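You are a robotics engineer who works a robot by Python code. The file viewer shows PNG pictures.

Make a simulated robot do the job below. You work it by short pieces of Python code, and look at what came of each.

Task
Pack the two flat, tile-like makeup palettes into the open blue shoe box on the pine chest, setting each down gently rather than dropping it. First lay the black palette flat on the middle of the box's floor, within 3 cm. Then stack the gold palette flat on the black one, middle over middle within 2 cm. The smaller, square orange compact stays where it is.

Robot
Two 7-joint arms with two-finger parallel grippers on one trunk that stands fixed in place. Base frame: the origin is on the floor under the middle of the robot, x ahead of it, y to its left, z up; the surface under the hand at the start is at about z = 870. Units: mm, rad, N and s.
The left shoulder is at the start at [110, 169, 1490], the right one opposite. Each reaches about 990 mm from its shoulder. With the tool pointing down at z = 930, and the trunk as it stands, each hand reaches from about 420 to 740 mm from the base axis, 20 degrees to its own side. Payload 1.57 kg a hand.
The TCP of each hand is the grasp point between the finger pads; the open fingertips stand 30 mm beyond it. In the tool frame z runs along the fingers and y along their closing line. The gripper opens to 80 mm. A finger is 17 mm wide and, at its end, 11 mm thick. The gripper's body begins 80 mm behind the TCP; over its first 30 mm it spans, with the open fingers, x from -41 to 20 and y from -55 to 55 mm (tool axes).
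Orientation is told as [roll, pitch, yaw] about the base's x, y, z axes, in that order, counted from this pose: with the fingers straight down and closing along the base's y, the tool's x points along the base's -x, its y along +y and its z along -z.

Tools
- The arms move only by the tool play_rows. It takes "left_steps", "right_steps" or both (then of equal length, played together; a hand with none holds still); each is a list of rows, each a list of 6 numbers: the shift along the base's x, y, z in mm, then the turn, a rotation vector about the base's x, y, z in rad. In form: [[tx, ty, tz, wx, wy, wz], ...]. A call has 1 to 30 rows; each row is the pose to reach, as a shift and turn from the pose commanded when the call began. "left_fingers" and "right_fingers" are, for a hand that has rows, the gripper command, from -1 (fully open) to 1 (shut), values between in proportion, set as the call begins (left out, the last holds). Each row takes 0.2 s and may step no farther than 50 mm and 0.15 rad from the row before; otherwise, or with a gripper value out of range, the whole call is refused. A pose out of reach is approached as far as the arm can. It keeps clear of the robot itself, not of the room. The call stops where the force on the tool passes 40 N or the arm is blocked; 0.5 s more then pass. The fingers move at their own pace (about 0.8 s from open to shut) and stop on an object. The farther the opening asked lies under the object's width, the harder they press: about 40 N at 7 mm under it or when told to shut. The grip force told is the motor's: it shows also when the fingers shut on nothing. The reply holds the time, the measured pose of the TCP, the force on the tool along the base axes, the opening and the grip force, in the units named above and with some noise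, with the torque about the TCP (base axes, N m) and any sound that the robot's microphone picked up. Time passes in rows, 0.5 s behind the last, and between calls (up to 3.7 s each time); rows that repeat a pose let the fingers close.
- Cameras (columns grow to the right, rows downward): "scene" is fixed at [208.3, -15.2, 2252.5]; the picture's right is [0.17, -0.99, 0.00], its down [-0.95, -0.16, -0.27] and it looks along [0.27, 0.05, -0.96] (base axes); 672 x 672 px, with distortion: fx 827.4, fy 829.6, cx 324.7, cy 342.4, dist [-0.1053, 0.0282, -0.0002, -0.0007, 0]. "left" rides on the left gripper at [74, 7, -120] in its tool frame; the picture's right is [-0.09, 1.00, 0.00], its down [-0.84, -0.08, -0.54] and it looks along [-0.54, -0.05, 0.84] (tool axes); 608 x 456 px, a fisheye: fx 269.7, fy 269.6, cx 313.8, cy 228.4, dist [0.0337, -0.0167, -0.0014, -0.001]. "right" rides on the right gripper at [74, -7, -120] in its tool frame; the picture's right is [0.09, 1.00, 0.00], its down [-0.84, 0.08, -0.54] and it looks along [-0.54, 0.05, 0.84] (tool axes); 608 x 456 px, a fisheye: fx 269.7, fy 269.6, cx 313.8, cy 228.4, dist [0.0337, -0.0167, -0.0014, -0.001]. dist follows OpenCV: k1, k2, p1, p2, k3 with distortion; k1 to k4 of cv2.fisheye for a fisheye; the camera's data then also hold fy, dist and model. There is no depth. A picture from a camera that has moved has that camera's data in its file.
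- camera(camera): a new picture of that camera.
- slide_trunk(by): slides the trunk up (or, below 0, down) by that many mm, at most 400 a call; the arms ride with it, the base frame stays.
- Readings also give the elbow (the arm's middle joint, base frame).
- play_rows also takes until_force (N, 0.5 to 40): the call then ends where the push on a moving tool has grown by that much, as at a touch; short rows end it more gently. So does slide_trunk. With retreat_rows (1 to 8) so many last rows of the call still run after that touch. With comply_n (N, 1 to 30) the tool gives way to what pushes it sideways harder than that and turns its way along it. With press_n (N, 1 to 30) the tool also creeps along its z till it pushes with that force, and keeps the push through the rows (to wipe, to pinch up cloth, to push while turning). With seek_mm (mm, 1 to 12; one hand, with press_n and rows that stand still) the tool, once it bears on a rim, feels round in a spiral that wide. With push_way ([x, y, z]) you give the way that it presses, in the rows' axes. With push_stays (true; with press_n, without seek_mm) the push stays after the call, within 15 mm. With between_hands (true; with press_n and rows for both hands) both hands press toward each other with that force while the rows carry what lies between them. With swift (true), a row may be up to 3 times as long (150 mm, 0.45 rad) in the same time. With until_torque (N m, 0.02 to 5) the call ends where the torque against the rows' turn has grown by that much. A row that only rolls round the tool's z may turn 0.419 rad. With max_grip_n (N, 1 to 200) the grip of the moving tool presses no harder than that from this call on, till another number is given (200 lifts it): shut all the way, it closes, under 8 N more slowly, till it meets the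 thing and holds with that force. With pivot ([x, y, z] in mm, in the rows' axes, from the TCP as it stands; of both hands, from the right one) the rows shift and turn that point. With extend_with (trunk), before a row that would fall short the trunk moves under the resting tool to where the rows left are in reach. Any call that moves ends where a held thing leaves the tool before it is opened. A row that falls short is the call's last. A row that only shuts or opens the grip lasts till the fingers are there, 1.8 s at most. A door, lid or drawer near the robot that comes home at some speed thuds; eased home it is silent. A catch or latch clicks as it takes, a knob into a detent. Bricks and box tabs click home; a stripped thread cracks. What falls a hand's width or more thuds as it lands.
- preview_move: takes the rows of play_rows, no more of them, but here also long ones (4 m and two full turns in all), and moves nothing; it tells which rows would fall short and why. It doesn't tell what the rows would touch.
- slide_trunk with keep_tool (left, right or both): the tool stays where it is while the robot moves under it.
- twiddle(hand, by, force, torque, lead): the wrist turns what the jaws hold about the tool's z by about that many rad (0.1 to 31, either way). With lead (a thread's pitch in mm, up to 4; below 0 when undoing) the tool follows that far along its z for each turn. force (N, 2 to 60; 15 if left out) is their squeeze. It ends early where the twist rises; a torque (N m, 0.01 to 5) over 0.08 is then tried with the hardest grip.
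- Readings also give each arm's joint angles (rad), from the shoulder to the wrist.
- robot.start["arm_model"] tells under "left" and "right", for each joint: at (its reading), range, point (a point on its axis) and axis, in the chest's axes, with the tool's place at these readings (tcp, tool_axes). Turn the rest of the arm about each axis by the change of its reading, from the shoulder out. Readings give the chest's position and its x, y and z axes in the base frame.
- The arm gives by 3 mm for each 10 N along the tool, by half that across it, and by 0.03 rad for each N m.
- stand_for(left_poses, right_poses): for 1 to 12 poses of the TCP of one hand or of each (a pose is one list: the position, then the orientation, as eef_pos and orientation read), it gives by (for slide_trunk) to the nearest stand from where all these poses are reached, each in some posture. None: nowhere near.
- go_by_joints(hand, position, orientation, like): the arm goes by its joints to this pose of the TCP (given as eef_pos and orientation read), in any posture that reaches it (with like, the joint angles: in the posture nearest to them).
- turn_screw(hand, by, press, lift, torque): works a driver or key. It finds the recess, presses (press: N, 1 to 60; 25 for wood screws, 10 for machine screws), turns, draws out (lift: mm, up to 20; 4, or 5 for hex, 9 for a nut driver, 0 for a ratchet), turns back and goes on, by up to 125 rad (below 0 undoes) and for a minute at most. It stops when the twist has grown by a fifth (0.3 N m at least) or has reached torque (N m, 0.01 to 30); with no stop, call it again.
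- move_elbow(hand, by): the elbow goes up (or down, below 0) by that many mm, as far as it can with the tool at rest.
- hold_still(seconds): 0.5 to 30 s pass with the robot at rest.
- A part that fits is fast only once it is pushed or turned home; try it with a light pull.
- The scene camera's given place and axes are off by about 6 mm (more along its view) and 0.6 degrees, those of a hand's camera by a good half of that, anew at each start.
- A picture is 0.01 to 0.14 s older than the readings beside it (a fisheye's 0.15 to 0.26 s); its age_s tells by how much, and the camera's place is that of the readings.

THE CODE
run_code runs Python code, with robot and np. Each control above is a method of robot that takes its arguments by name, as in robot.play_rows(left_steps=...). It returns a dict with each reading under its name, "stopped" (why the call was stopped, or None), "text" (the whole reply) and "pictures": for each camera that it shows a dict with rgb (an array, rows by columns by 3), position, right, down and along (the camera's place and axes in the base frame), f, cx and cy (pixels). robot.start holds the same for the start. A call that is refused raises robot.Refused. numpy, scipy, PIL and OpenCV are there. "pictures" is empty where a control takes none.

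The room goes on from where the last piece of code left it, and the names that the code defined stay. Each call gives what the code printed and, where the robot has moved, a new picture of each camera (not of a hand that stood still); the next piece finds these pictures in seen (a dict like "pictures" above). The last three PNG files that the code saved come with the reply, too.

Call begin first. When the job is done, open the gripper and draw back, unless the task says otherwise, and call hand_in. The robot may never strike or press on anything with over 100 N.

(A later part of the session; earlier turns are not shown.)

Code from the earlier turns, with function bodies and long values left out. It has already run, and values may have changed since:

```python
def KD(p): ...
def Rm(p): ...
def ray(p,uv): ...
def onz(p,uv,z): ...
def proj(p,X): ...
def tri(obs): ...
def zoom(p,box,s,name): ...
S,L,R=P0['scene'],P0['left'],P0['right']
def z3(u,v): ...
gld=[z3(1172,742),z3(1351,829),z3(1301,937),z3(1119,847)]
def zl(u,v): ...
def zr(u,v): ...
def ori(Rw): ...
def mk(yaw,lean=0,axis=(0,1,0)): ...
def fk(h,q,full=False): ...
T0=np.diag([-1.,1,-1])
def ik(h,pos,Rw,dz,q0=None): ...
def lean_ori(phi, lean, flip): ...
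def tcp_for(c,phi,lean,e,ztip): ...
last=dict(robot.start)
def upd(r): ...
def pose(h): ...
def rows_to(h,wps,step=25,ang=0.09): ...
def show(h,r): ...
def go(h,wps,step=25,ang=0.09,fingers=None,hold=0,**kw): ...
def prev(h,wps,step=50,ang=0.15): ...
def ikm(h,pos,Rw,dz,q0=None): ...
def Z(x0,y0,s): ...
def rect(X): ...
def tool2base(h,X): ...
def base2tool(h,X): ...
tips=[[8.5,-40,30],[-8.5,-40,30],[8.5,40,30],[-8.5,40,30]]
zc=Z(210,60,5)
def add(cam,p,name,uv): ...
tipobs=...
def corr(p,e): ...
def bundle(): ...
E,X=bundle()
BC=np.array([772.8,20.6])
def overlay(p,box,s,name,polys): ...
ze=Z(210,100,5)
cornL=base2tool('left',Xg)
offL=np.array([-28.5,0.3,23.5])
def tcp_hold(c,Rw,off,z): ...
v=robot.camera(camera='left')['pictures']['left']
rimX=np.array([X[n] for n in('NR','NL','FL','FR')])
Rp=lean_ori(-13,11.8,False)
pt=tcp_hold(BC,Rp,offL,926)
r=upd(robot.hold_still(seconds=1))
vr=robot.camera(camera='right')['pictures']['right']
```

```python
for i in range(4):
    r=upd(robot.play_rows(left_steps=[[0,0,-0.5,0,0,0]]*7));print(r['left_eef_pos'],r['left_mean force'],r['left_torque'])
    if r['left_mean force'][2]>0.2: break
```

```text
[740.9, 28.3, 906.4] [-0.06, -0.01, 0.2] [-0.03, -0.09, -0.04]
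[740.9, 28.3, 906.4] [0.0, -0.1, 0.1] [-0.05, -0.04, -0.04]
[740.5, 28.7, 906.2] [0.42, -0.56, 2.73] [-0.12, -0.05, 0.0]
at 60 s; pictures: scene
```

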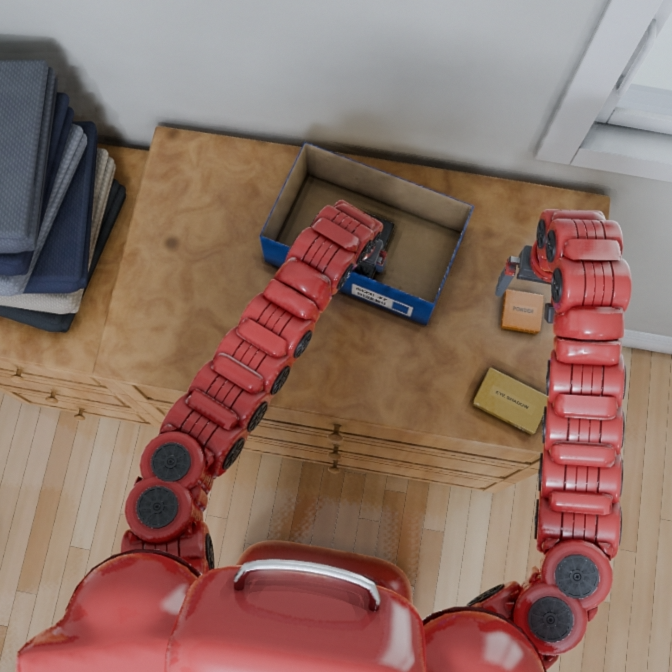

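```python
r=upd(robot.play_rows(left_steps=[[0,0,0,0,0,0]]*6,left_fingers=-1));show('left',r)
p0,R0=pose('left')
if r['left_width']>78:
    r=upd(robot.play_rows(left_steps=[[0,0,z,0,0,0] for z in (2,5,9,14,20,28,38,50,65,80,95,110,125,140,150,150,150)]));show('left',r)
v=robot.camera(camera='left')['pictures']['left'];vL1=v
overlay(corr(v,E['left']),(0,0,608,456),2,'l.png',[rimX,[[772.8,20.6,889.5]]])
```

```text
stopped: None
{'eef_pos': [741.5, 29.5, 908.0], 'orientation': [-0.003, -0.207, -0.223], 'ft_force': [0.4, -0.1, -1.4], 'mean force': [-0.22, 0.14, 0.21], 'torque': [-0.02, 0.02, 0.0], 'width': 79.9, 'grip_force': 0.0, 'joint angles': [0.288, 0.492, -0.344, 0.033, -0.093, -0.473, 0.169], 'elbow': [506.2, 115.6, 1181.0]} chest [4.8, -2.1, 1279.9]
  > left joints allow a turn about the tool's z of: [3.142, -2.967]
stopped: None
{'eef_pos': [739.0, 29.0, 1056.3], 'orientation': [-0.003, -0.207, -0.223], 'ft_force': [1.0, 0.8, -0.1], 'mean force': [-0.24, -0.12, 0.12], 'torque': [-0.01, -0.02, 0.01], 'width': 79.9, 'grip_force': 0.2, 'joint angles': [0.264, 0.553, -0.323, 0.099, 0.024, -0.609, 0.173], 'elbow': [506.4, 114.0, 1267.5]} chest [4.8, -2.0, 1279.9]
  > left joints allow a turn about the tool's z of: [3.142, -3.142]
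at 66 s; pictures: scene, left, l.png
```

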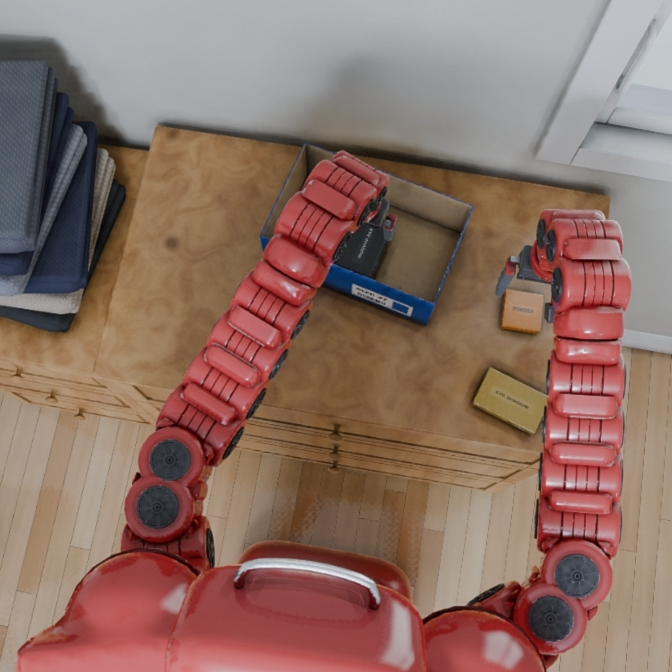

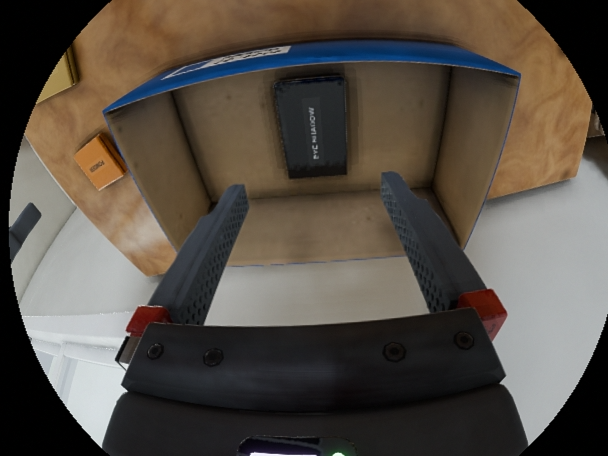

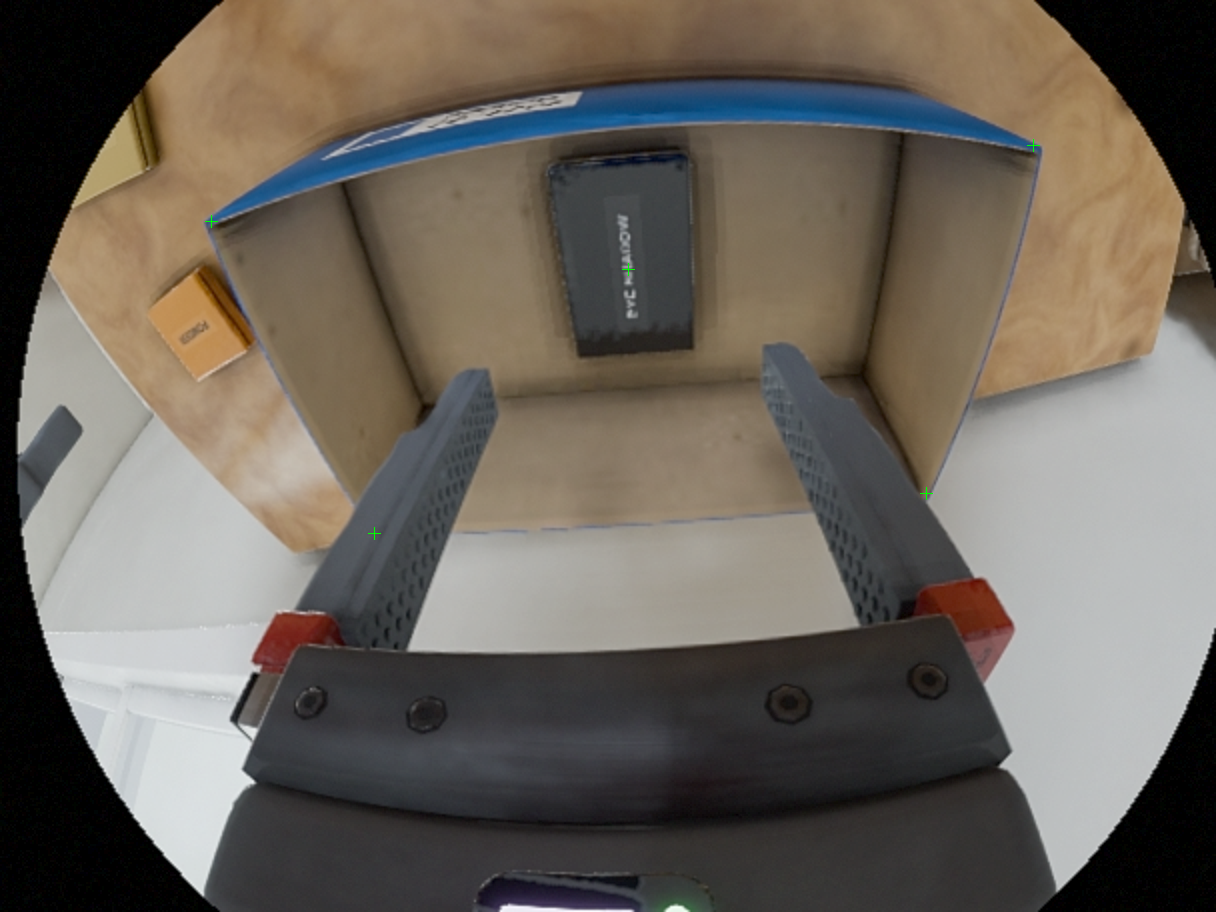

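```python
r=upd(robot.slide_trunk(by=130));show('left',r)
wp=[(np.array([700,290,1190.]),lean_ori(-30,12,False))]
prev('left',wp,step=25)
r=go('left',wp,step=20,hold=2)
CG=(534,-269)
for ph in (-108.8,71.2):
    Rg=lean_ori(ph,15,False)
    print(ph,robot.stand_for(right_poses=[list(tcp_for(CG,ph,15,24,z))+ori(Rg) for z in (872,960)])['by'])
    prev('right',[(np.array([640,-250,1050.]),None),(tcp_for(CG,ph,15,24,960),Rg),(tcp_for(CG,ph,15,24,872),Rg)],step=40,ang=0.12)
```

```text
stopped: None
{'eef_pos': [738.6, 28.1, 1184.3], 'orientation': [-0.003, -0.206, -0.222], 'ft_force': [0.2, 0.6, -0.1], 'torque': [0.01, 0.01, -0.01], 'width': 79.9, 'grip_force': 0.0, 'joint angles': [0.269, 0.553, -0.328, 0.098, 0.023, -0.609, 0.175], 'elbow': [505.1, 114.3, 1398.9]} chest [4.4, -0.8, 1410.7]
every row is in reach
stopped: None
{'eef_pos': [701.6, 291.3, 1192.2], 'orientation': [0.001, -0.211, -0.526], 'ft_force': [0.4, -0.7, 0.0], 'mean force': [-0.07, 0.27, -0.39], 'torque': [-0.01, 0.0, -0.01], 'width': 79.9, 'grip_force': 0.0, 'joint angles': [0.981, 0.524, -0.475, 0.122, 0.115, -0.623, -0.51], 'elbow': [461.1, 320.6, 1400.3]} chest [5.8, 0.5, 1436.4]
  > left joints allow a turn about the tool's z of: [2.443, -3.491]
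-108.8 0.0
right hand would fall short: row 6, 7, 8, 9, 10, 11, 12, 13, 14, 15, 16, 17, 18, 19, 20, 21, 22 (row 6: joint 2, 3 at its end (1 is at the shoulder); short by 4.0 mm and 0.052 rad; another posture of the arm reaches the last pose; with extend_with the robot looks for a place from which the rows are in reach)
71.2 0.0
right hand would fall short: row 6, 7, 8, 9, 10, 11, 12, 13, 14, 15, 16, 17, 18 (row 6: joint 2, 3 at its end (1 is at the shoulder); short by 13.0 mm and 0.122 rad; another posture of the arm reaches the last pose; with extend_with the robot looks for a place from which the rows are in reach)
at 72 s; pictures: scene, right, left
```

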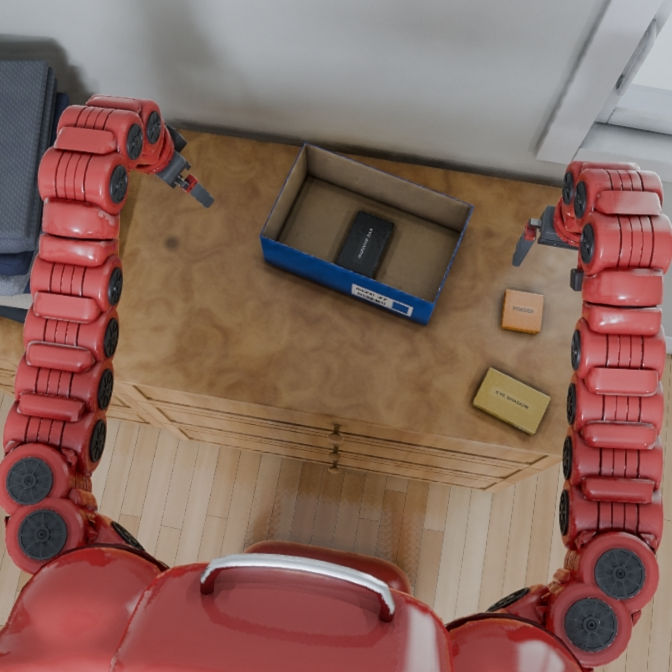

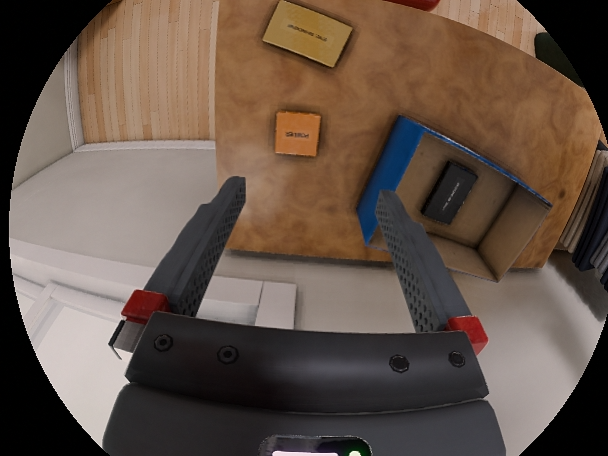

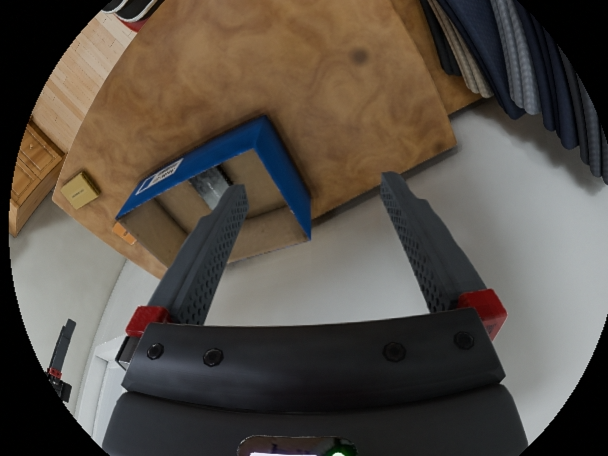

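```python
print(last['trunk travel left (down, up)'],last['right_joint angles'],last['right_eef_pos'],last['right_elbow'])
for dz in (0,50):
  for ph in (-108.8,71.2):
    for zt in (920,950):
      Rg=lean_ori(ph,15,False);D=np.array([0,0,-dz])
      a=tcp_for(CG,ph,15,24,zt)
      wp=[(np.array([660,-260,1060.])+D,lean_ori(ph*0.7,12,False)),(np.array([650,a[1],a[2]+10])+D,Rg),(a+D,Rg),(tcp_for(CG,ph,15,24,872)+D,Rg)]
      print(dz,ph,zt,len(rows_to('right',wp,35,0.14)),end=' ');prev('right',wp,step=35,ang=0.14)
```

```text
[-809.0, 81.0] [0.897, 0.567, -0.497, 0.093, 0.12, -0.67, 0.147] [668.1, -245.8, 1196.8] [473.7, -272.3, 1425.7]
0 -108.8 920 21 every row is in reach
0 -108.8 950 22 every row is in reach
0 71.2 920 17 right hand would fall short: row 15, 16 (row 15: joint 2, 3, 4 at its end (1 is at the shoulder); short by 28.0 mm and 0.0 rad; another posture of the arm reaches the last pose; with extend_with the robot looks for a place from which the rows are in reach)
0 71.2 950 17 right hand would fall short: row 13, 14, 15, 16 (row 13: joint 2, 3 at its end (1 is at the shoulder); short by 23.0 mm and 0.0 rad; another posture of the arm reaches the last pose; with extend_with the robot looks for a place from which the rows are in reach)
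50 -108.8 920 21 every row is in reach
50 -108.8 950 22 every row is in reach
50 71.2 920 17 every row is in reach
50 71.2 950 17 right hand would fall short: row 14 (row 14: joint 2, 3, 4 at its end (1 is at the shoulder); short by 14.0 mm and 0.0 rad; another posture of the arm reaches the last pose; with extend_with the robot looks for a place from which the rows are in reach)
at 72 s; pictures: scene
```

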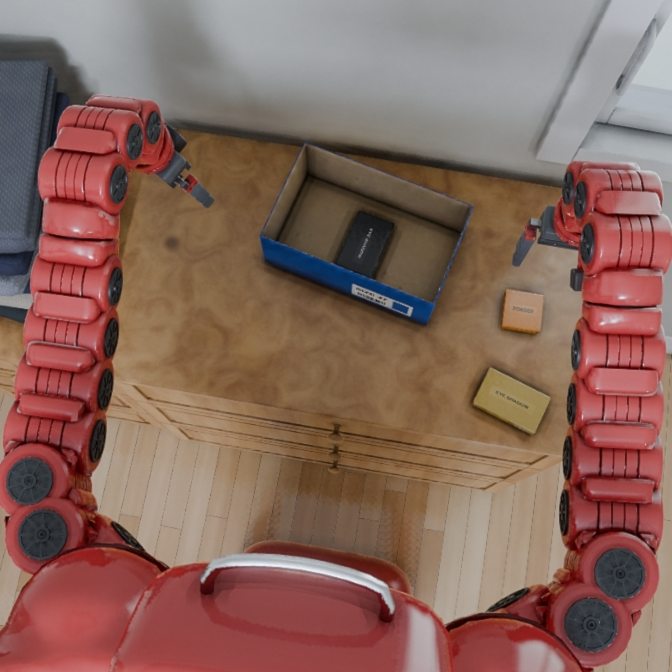

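```python
r=upd(robot.slide_trunk(by=30))
phg=-108.8;LG=16
Rg=lean_ori(phg,LG,False);a=tcp_for(CG,phg,LG,24,950)
wp=[(np.array([660,-260,1070.]),lean_ori(phg*0.7,12,False)),(np.array([640,a[1],a[2]+15]),Rg),(a,Rg)]
prev('right',wp,step=30,ang=0.11)
r=go('right',wp,step=30,ang=0.11,hold=2)
print(a)
vr=robot.camera(camera='right')['pictures']['right'];Rv=[vr];Rp_=[pose('right')]
zoom(vr,(210,60,420,270),5,'r.png')
```

```text
right hand would fall short: row 23 (row 23: joint 2, 3, 4 at its end (1 is at the shoulder); short by 4.0 mm and 0.0 rad; another posture of the arm reaches the last pose; with extend_with the robot looks for a place from which the rows are in reach)
stopped: None
{'eef_pos': [550.2, -238.2, 979.9], 'orientation': [0.0, -0.278, -1.9], 'ft_force': [-0.2, 1.2, 0.2], 'torque': [-0.03, 0.0, 0.01], 'width': 80.0, 'grip_force': 0.0, 'joint angles': [0.703, 0.658, -0.651, -0.283, 0.293, -0.265, 2.204], 'elbow': [461.7, -169.8, 1386.9]} chest [4.8, 0.4, 1464.7]
  > right hand out of reach, approached as far as the arm can: row 23 (row 23: joint 2, 3, 4 at its end (1 is at the shoulder); short by 5.0 mm and 0.0 rad)
  > right joints allow a turn about the tool's z of: [0.698, -5.236]
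[ 544.399 -238.452  978.838]
at 79 s; pictures: scene, right, left, r.png
```

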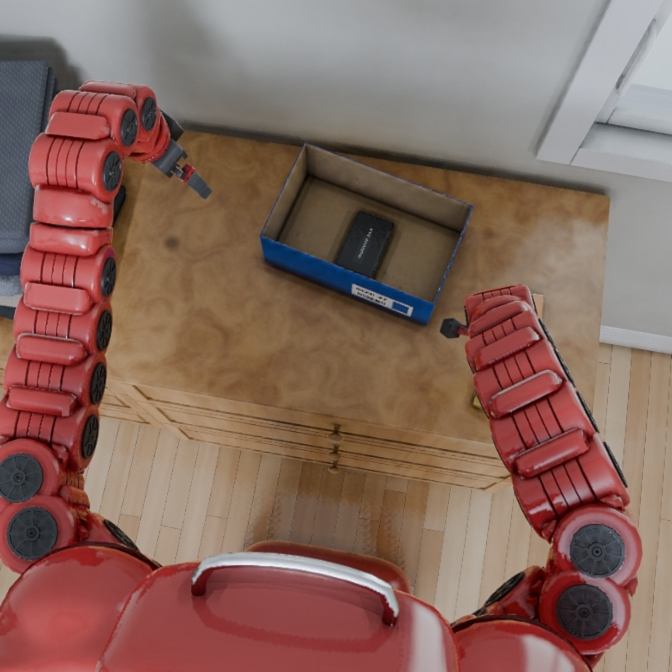

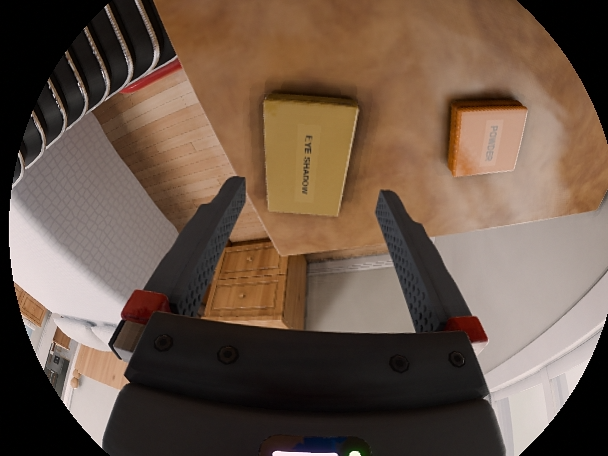

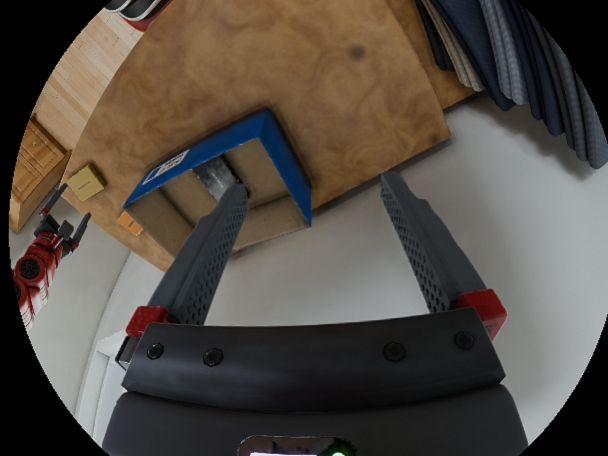

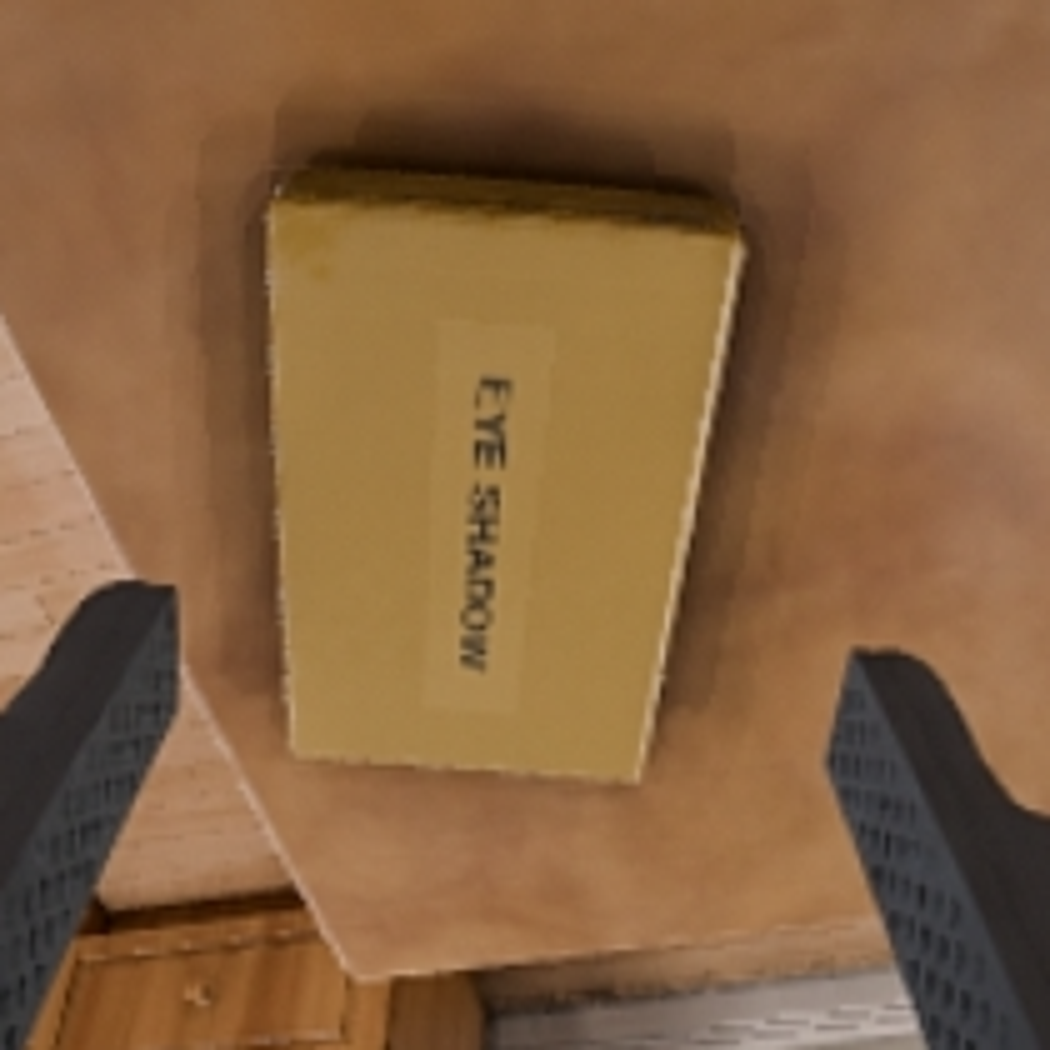

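```python
cG=[zc(266,203),zc(291,759),zc(641,785),zc(747,241)]
add('right',vr,'g0',cG[0]);add('right',vr,'g2',cG[2]);add('right',vr,'g1',cG[3]);add('right',vr,'g3',cG[1]);add('scene',S,'g3',gld[2])
tipobs['right'].append((vr,Rp_[0],[zc(177,588),zc(178,708),zc(853,650),zc(825,768)]))
E,X=bundle()
XG=onz(corr(vr,E['right']),cG,886.5);rect(XG)
CG=XG.mean(0)[:2]
prev('right',[(tcp_for(CG,phg,LG,24,930),Rg),(tcp_for(CG,phg,LG,24,870),Rg)],step=8)
```

```text
rms 1.1937771703169509 {'left': array([ 2.666,  5.433,  7.777,  0.005, -0.003, -0.001]), 'right': array([ 1.244,  2.358,  5.212,  0.007, -0.   , -0.007]), 'scene': array([-3.206, -0.029, -2.933, -0.007, -0.007, -0.002])} [ 0.508  0.1   -0.343]
FL [898.6 151.2 981.7]
FR [ 828.9 -150.3  983.3]
NL [715.2 192.1 983.6]
NR [ 646.5 -106.9  982.4]
b0 [595.6 287.5 884.1]
b1 [595.6 400.1 887.2]
b2 [665.2 401.  885.6]
b3 [664.8 287.4 887.7]
bNL [715.4 194.2 867.6]
bNR [ 644.5 -107.6  873.4]
blk [631.  344.3 886.4]
g0 [ 518.3 -202.9  886. ]
g1 [ 584.3 -225.5  883.1]
g2 [ 549.4 -332.3  886. ]
g3 [ 484.1 -310.   887.3]
gold [ 534.2 -267.8  886.6]
knot [720.4 366.1 868.5]
org [ 695.4 -269.2  886. ]
[[ 518.5 -202.7  886.5]
 [ 483.7 -310.6  886.5]
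 [ 549.3 -331.6  886.5]
 [ 584.2 -224.   886.5]] sides [ 69.056 113.334  68.881 113.128] mid [ 533.931 -267.214  886.5  ]
dir01 -107.90585317333348
dir03 -17.81197205138068
every row is in reach
at 79 s; pictures: scene
```

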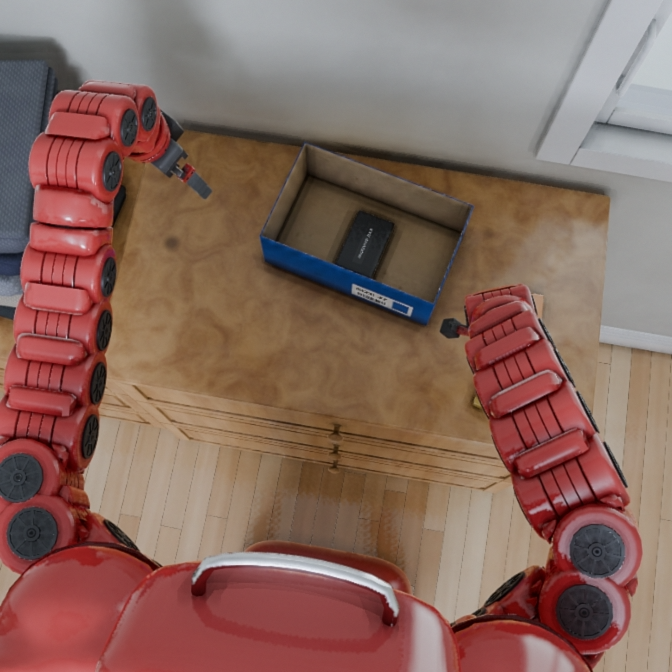

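```python
phg=-108.0;Rg=lean_ori(phg,LG,False)
r=go('right',[(tcp_for(CG,phg,LG,24,920),Rg)],step=8,hold=2,until_force=5)
r=go('right',[(tcp_for(CG,phg,LG,24,900),Rg)],step=5,hold=3,until_force=4)
print(tcp_for(CG,phg,LG,24,900))
vr=robot.camera(camera='right')['pictures']['right']
overlay(corr(vr,E['right']),(210,80,420,290),5,'r.png',[XG,tool2base('right',tips)])
```

```text
stopped: None
{'eef_pos': [543.4, -236.3, 949.4], 'orientation': [-0.004, -0.283, -1.885], 'ft_force': [-0.7, -0.3, 0.1], 'mean force': [0.05, -0.07, 0.15], 'torque': [-0.02, 0.02, -0.01], 'width': 80.0, 'grip_force': 0.0, 'joint angles': [0.642, 0.618, -0.583, -0.291, 0.094, -0.243, 2.292], 'elbow': [469.0, -172.2, 1361.2]} chest [4.7, 0.6, 1464.7]
  > right joints allow a turn about the tool's z of: [0.698, -5.236]
stopped: None
{'eef_pos': [541.0, -236.4, 929.4], 'orientation': [0.001, -0.282, -1.888], 'ft_force': [-0.3, -0.2, -0.9], 'mean force': [0.17, 0.01, -0.01], 'torque': [-0.03, -0.01, 0.0], 'width': 80.0, 'grip_force': 0.0, 'joint angles': [0.672, 0.588, -0.569, -0.276, -0.042, -0.248, 2.365], 'elbow': [466.8, -181.8, 1340.3]} chest [4.7, 1.3, 1462.2]
  > right joints allow a turn about the tool's z of: [0.524, -5.411]
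[ 543.903 -236.524  928.838]
at 83 s; pictures: scene, right, r.png
```

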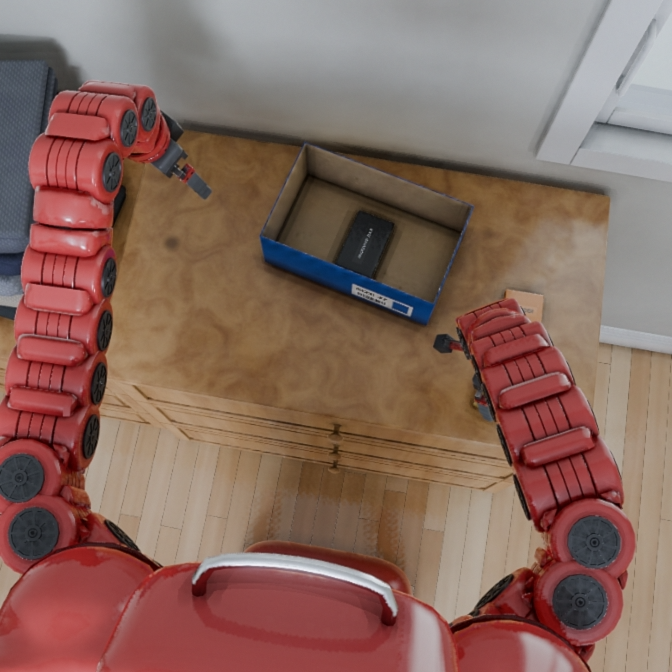

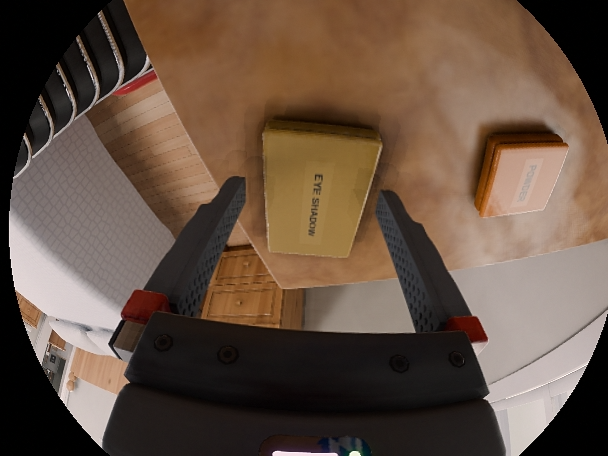

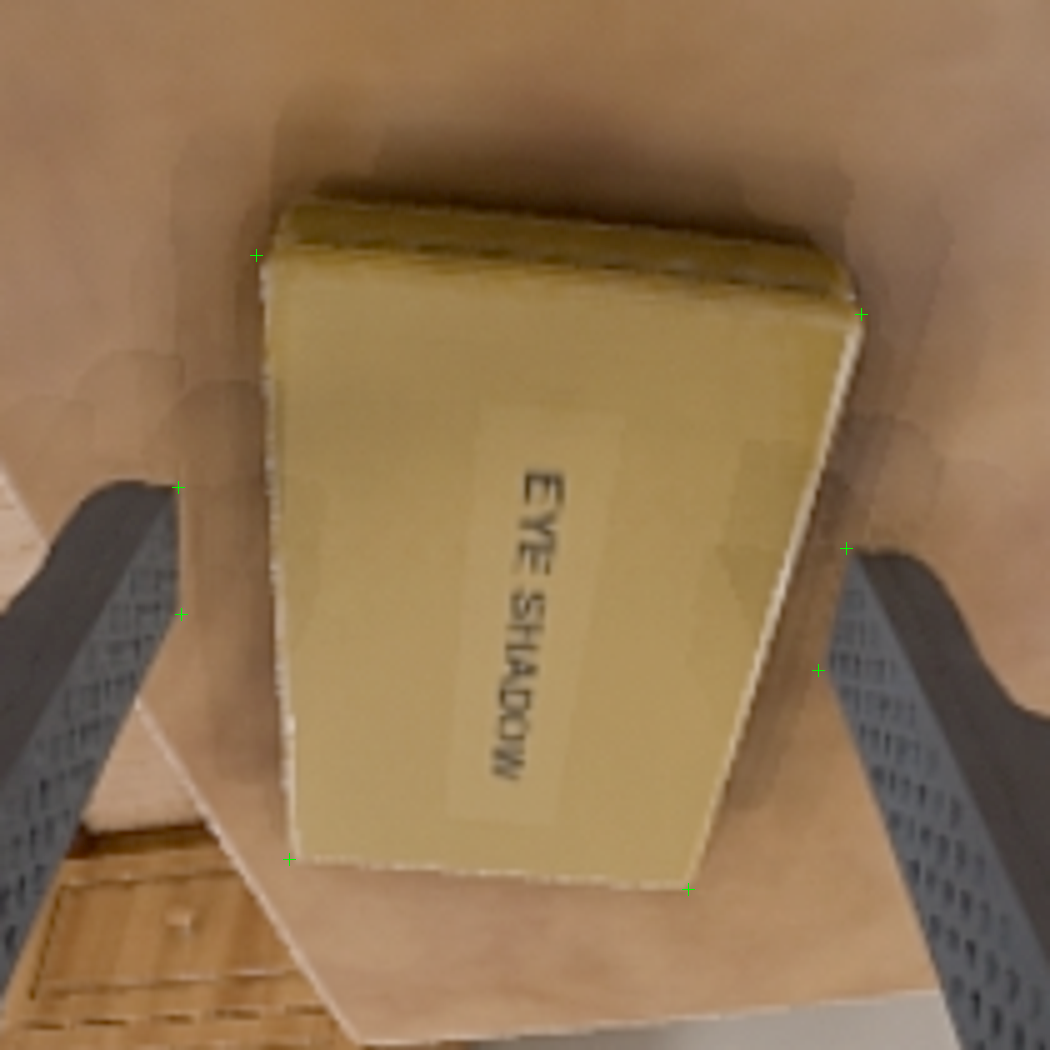

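```python
r=go('right',[(tcp_for(CG,phg,LG,24,896)+[-0.6,0,0],Rg)],step=3,hold=3,until_force=4)
tg=tcp_for(CG,phg,LG,24,874.8)
if r['stopped'] is None and abs(base2tool('right',np.r_[CG,886.5])[1])<2.5:
    p0,_=pose('right')
    r=go('right',[(np.array([p0[0],p0[1],tg[2]]),None)],step=2,hold=3,until_force=3)
print(tg,base2tool('right',np.r_[CG,886.5]));print(tool2base('right',tips))
```

```text
stopped: None
{'eef_pos': [545.7, -235.6, 925.6], 'orientation': [0.002, -0.283, -1.881], 'ft_force': [0.5, -0.6, -0.6], 'mean force': [0.19, 0.0, -0.05], 'torque': [-0.04, 0.01, 0.0], 'width': 80.0, 'grip_force': 0.0, 'joint angles': [0.702, 0.574, -0.574, -0.26, -0.099, -0.262, 2.386], 'elbow': [466.6, -186.6, 1333.0]} chest [4.8, 1.3, 1462.1]
  > right joints allow a turn about the tool's z of: [0.524, -5.411]
stopped: None
{'eef_pos': [545.5, -237.5, 902.9], 'orientation': [0.002, -0.283, -1.879], 'ft_force': [-0.5, 0.0, -0.2], 'mean force': [-0.48, -0.03, -0.05], 'torque': [0.01, 0.0, 0.02], 'width': 80.0, 'grip_force': 0.1, 'joint angles': [0.726, 0.524, -0.538, -0.232, -0.304, -0.279, 2.454], 'elbow': [465.6, -198.2, 1310.9]} chest [6.0, 0.4, 1464.5]
  > right joints allow a turn about the tool's z of: [0.524, -5.411]
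[ 543.903 -236.524  903.638] [-25.977  -2.059  24.63 ]
[[ 507.37  -225.611  871.643]
 [ 502.418 -241.165  876.39 ]
 [ 583.614 -249.836  871.797]
 [ 578.662 -265.39   876.544]]
at 87 s; pictures: scene, right
```

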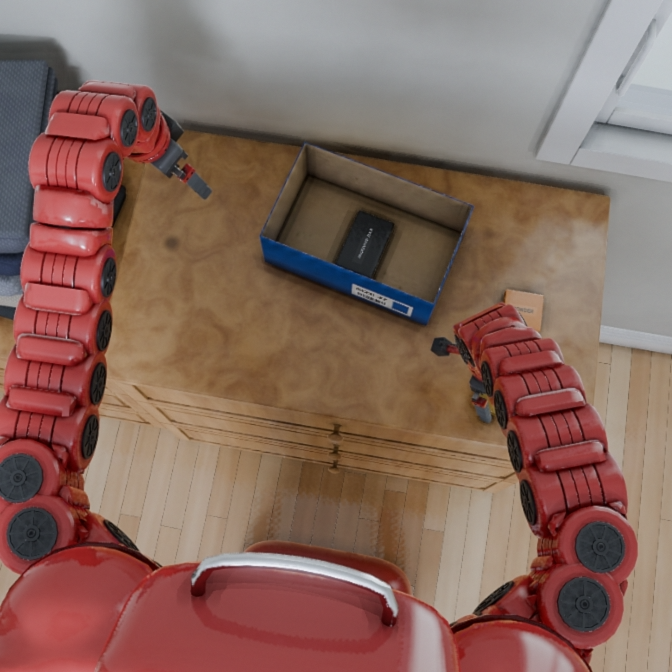

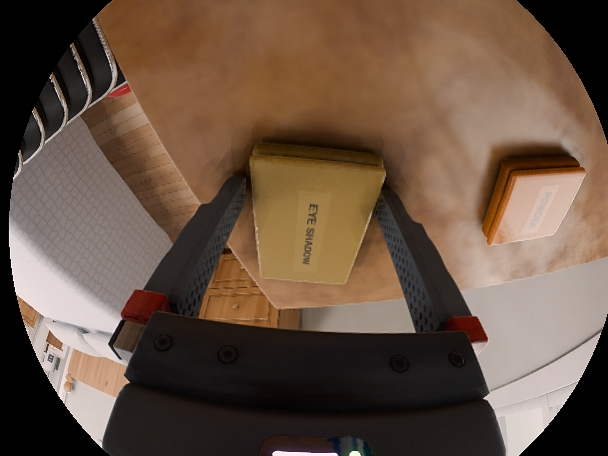

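```python
r=upd(robot.play_rows(right_steps=[[0,0,0.7,0,0,0]]*9,right_fingers=1,max_grip_n=28));show('right',r)
graspR=pose('right')
vg=robot.camera(camera='right')['pictures']['right']
zoom(vg,(210,100,420,310),5,'r0.png')
if 65<r['right_width']<73:
    r=upd(robot.play_rows(right_steps=[[0,0,z,0,0,0] for z in (2,5,9,14,19,25,25,25,25,25,25)]));show('right',r)
vr=robot.camera(camera='right')['pictures']['right']
zoom(vr,(210,100,420,310),5,'r1.png')
```

```text
stopped: None
{'eef_pos': [545.1, -237.0, 903.2], 'orientation': [-0.002, -0.28, -1.879], 'ft_force': [0.4, 0.5, -0.1], 'mean force': [-0.09, -0.28, 0.26], 'torque': [-0.09, 0.01, -0.02], 'width': 69.4, 'grip_force': 24.1, 'joint angles': [0.73, 0.524, -0.538, -0.23, -0.295, -0.281, 2.445], 'elbow': [465.6, -200.3, 1311.6]} chest [5.9, 0.3, 1464.6]
  > right joints allow a turn about the tool's z of: [0.524, -5.411]
stopped: None
{'eef_pos': [545.0, -237.0, 928.6], 'orientation': [-0.004, -0.279, -1.879], 'ft_force': [-0.3, -0.4, -0.6], 'mean force': [-0.12, -0.39, -0.5], 'torque': [0.05, -0.02, 0.0], 'width': 69.4, 'grip_force': 24.4, 'joint angles': [0.77, 0.571, -0.607, -0.244, -0.091, -0.278, 2.379], 'elbow': [460.9, -192.7, 1337.3]} chest [6.1, -0.6, 1461.7]
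  > right joints allow a turn about the tool's z of: [0.524, -5.411]
at 92 s; pictures: scene, right, r0.png, r1.png
```

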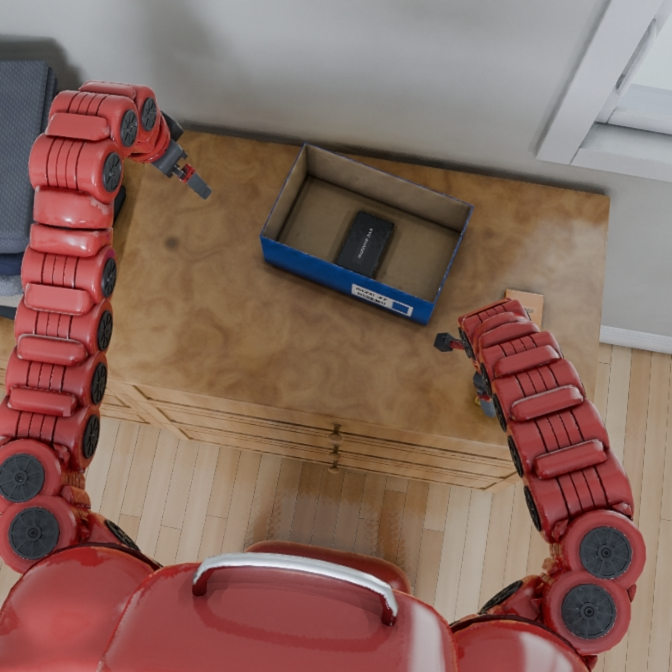

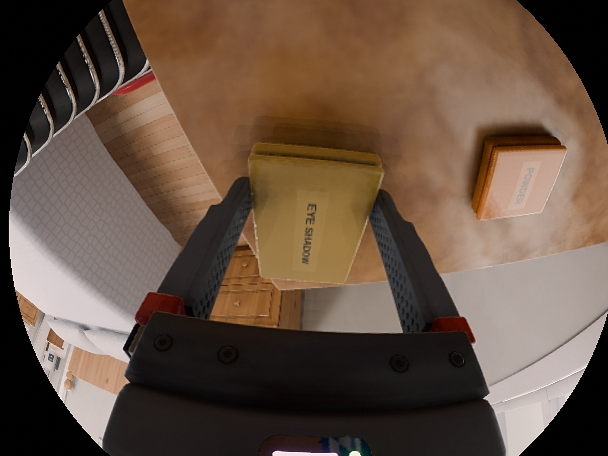

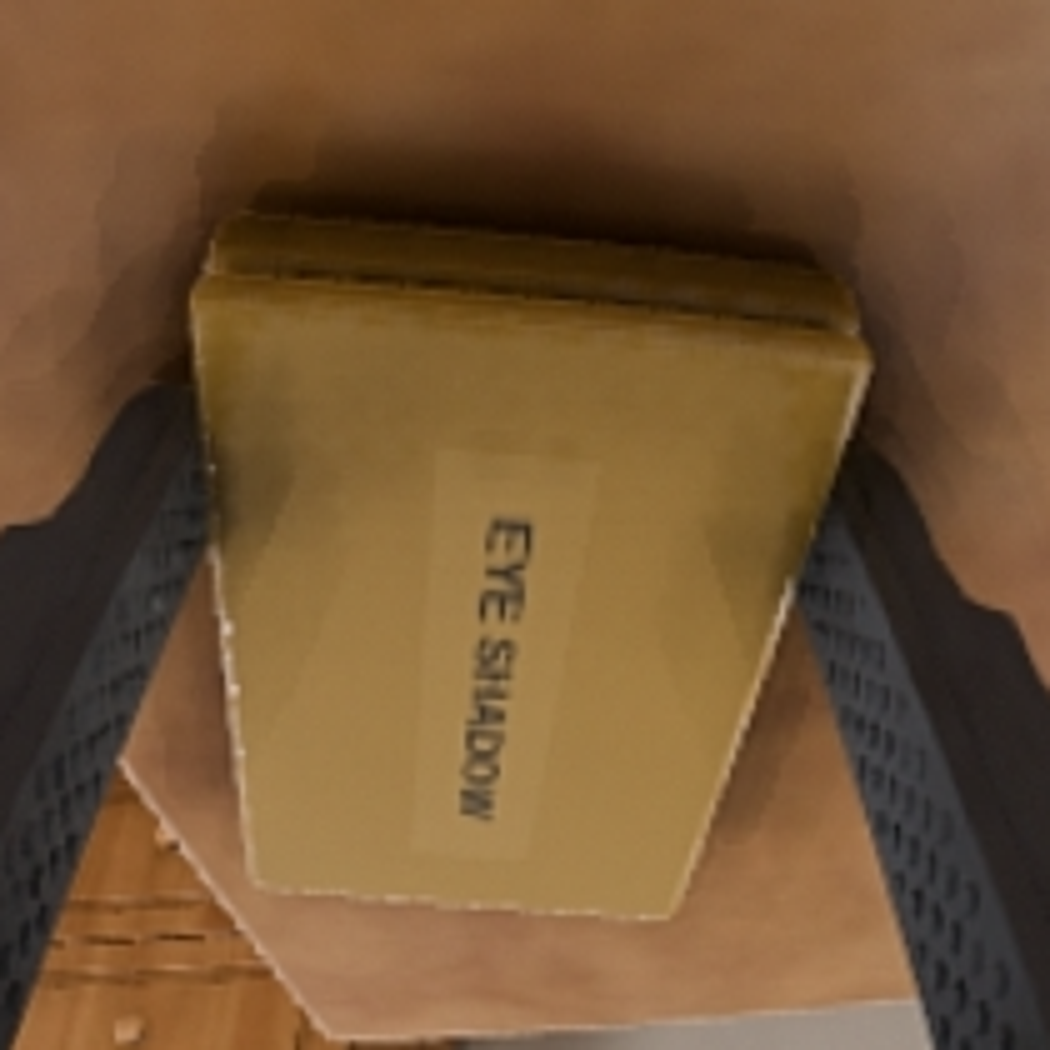

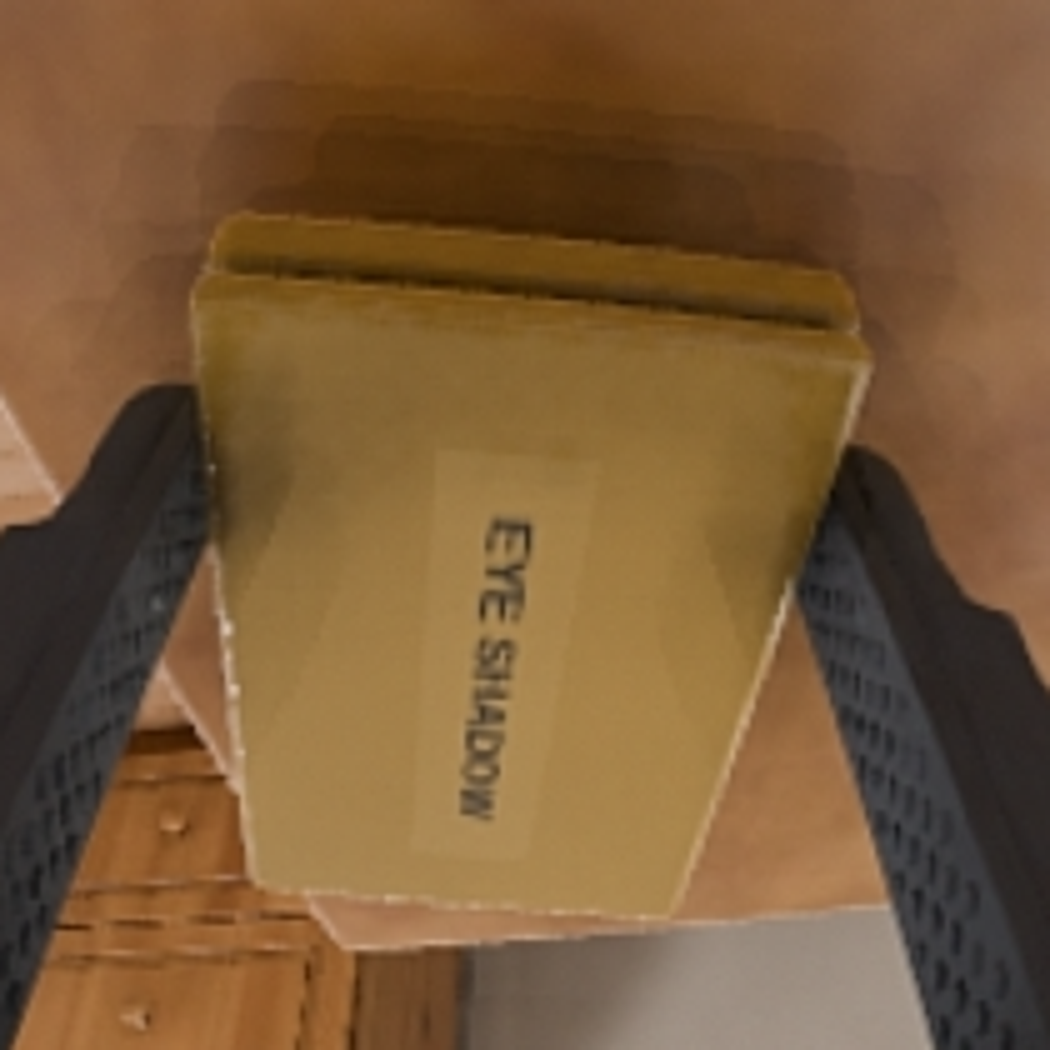

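```python
cg=[ze(190,292),ze(254,888),ze(674,919),ze(874,357)]
Xg=onz(corr(vg,E['right']),cg,886.5);rect(Xg)
offR=(Xg.mean(0)-graspR[0])@(graspR[1].as_matrix()@T0);cornR=(Xg-graspR[0])@(graspR[1].as_matrix()@T0);print(offR)
wp=[(np.array([560,-245,960.]),Rg),(np.array([620,-255,1010.]),Rg),(np.array([660,-255,1060.]),lean_ori(-75,LG,False))]
t=robot.preview_move(right_steps=rows_to('right',wp,12,0.07))['text'];print(t)
if t.startswith('every'):
    r=go('right',wp,step=12,ang=0.07,hold=2)
```

```text
[[ 518.3 -203.9  886.5]
 [ 484.4 -311.2  886.5]
 [ 549.5 -331.2  886.5]
 [ 583.9 -224.8  886.5]] sides [ 68.899 112.48   68.09  111.858] mid [ 534.022 -267.772  886.5  ]
dir01 -107.71487618644124
dir03 -17.39016789491023
[-26.795  -1.171  25.084]
every row is in reach
stopped: None
{'eef_pos': [659.9, -255.2, 1058.3], 'orientation': [0.004, -0.278, -1.312], 'ft_force': [0.0, -0.5, -1.5], 'mean force': [0.1, -0.01, -0.93], 'torque': [0.04, 0.04, 0.0], 'width': 69.4, 'grip_force': 24.3, 'joint angles': [0.864, 0.614, -0.611, -0.126, -0.024, -0.394, 1.665], 'elbow': [474.4, -218.4, 1402.4]} chest [6.3, -0.7, 1461.7]
  > right joints allow a turn about the tool's z of: [1.396, -4.538]
at 97 s; pictures: scene, right
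```

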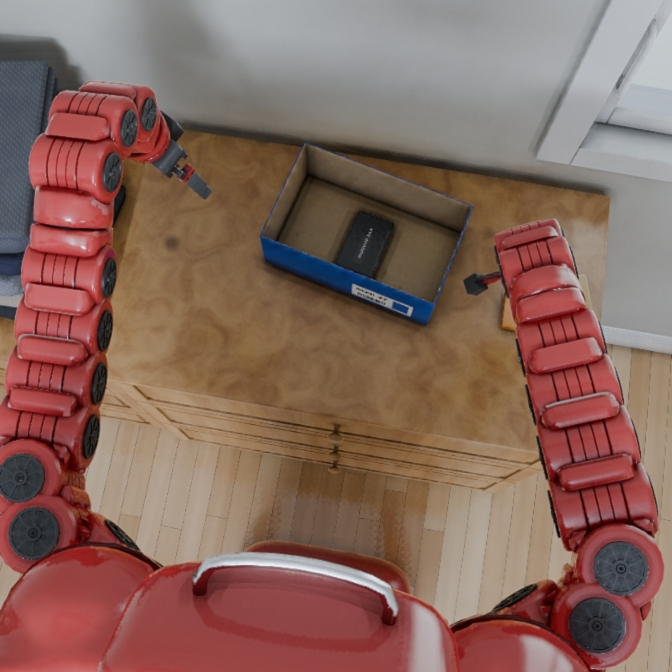

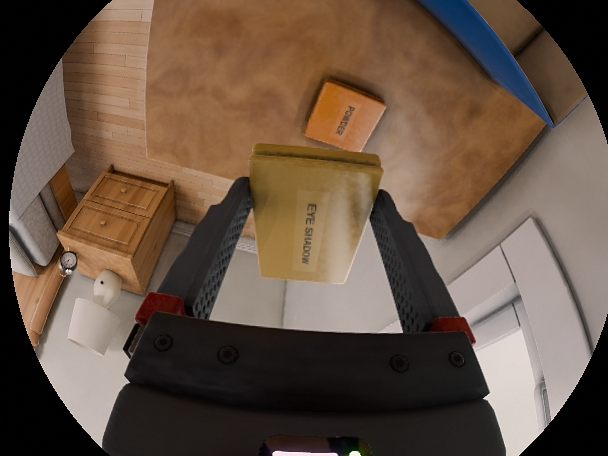

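```python
zoom(vL1,(250,55,370,195),8,'l.png')
offR=np.array([-26.8,-0.3,25.1])
Rq=lean_ori(-13,LG,False)
pt=tcp_hold((772.5,21),Rq,offR,1050);print(pt)
for dz in (150,180,210,240):
    wp=[(np.array([700,-150,1060+dz*0.6]),lean_ori(-30,LG,False)),(pt+[0,0,dz],Rq),(pt+[0,0,dz-132],Rq)]
    print(dz,end=' ');prev('right',wp,step=25,ang=0.1)
    wp=[(np.array([700,-150,1060+dz*0.6]),lean_ori(-30,LG,False)),(pt+[12,0,dz],Rq),(pt+[12,0,dz-132],Rq)]
    print('  +12',end=' ');prev('right',wp,step=25,ang=0.1)
```

```text
[ 740.725   28.644 1050.   ]
150 right hand would fall short: row 4, 5, 6, 7, 8 (row 4: joint 2, 3 at its end (1 is at the shoulder); short by 18.0 mm and 0.105 rad; another posture of the arm reaches the last pose; with extend_with the robot looks for a place from which the rows are in reach)
  +12 right hand would fall short: row 4, 5, 6, 7, 8 (row 4: joint 2, 3 at its end (1 is at the shoulder); short by 18.0 mm and 0.105 rad; the last pose is in reach with the trunk moved by -50.0 mm; with extend_with the robot looks for a place from which the rows are in reach)
180 right hand would fall short: row 3, 4, 5, 6, 7, 8, 9 (row 3: joint 2, 3 at its end (1 is at the shoulder); short by 10.0 mm and 0.052 rad; another posture of the arm reaches the last pose; with extend_with the robot looks for a place from which the rows are in reach)
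  +12 right hand would fall short: row 3, 4, 5, 6, 7, 8 (row 3: joint 2, 3 at its end (1 is at the shoulder); short by 10.0 mm and 0.052 rad; another posture of the arm reaches the last pose; with extend_with the robot looks for a place from which the rows are in reach)
210 right hand would fall short: row 3, 4, 5, 6, 7, 8, 9 (row 3: joint 2, 3 at its end (1 is at the shoulder); short by 21.0 mm and 0.105 rad; another posture of the arm reaches the last pose; with extend_with the robot looks for a place from which the rows are in reach)
  +12 right hand would fall short: row 3, 4, 5, 6, 7, 8, 9 (row 3: joint 2, 3 at its end (1 is at the shoulder); short by 21.0 mm and 0.105 rad; another posture of the arm reaches the last pose; with extend_with the robot looks for a place from which the rows are in reach)
240 right hand would fall short: row 3, 4, 5, 6, 7, 8, 9 (row 3: joint 2, 3 at its end (1 is at the shoulder); short by 23.0 mm and 0.105 rad; another posture of the arm reaches the last pose; with extend_with the robot looks for a place from which the rows are in reach)
  +12 right hand would fall short: row 3, 4, 5, 6, 7, 8, 17 (row 3: joint 2, 3 at its end (1 is at the shoulder); short by 23.0 mm and 0.105 rad; another posture of the arm reaches the last pose; with extend_with the robot looks for a place from which the rows are in reach)
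at 97 s; pictures: scene, l.png
```

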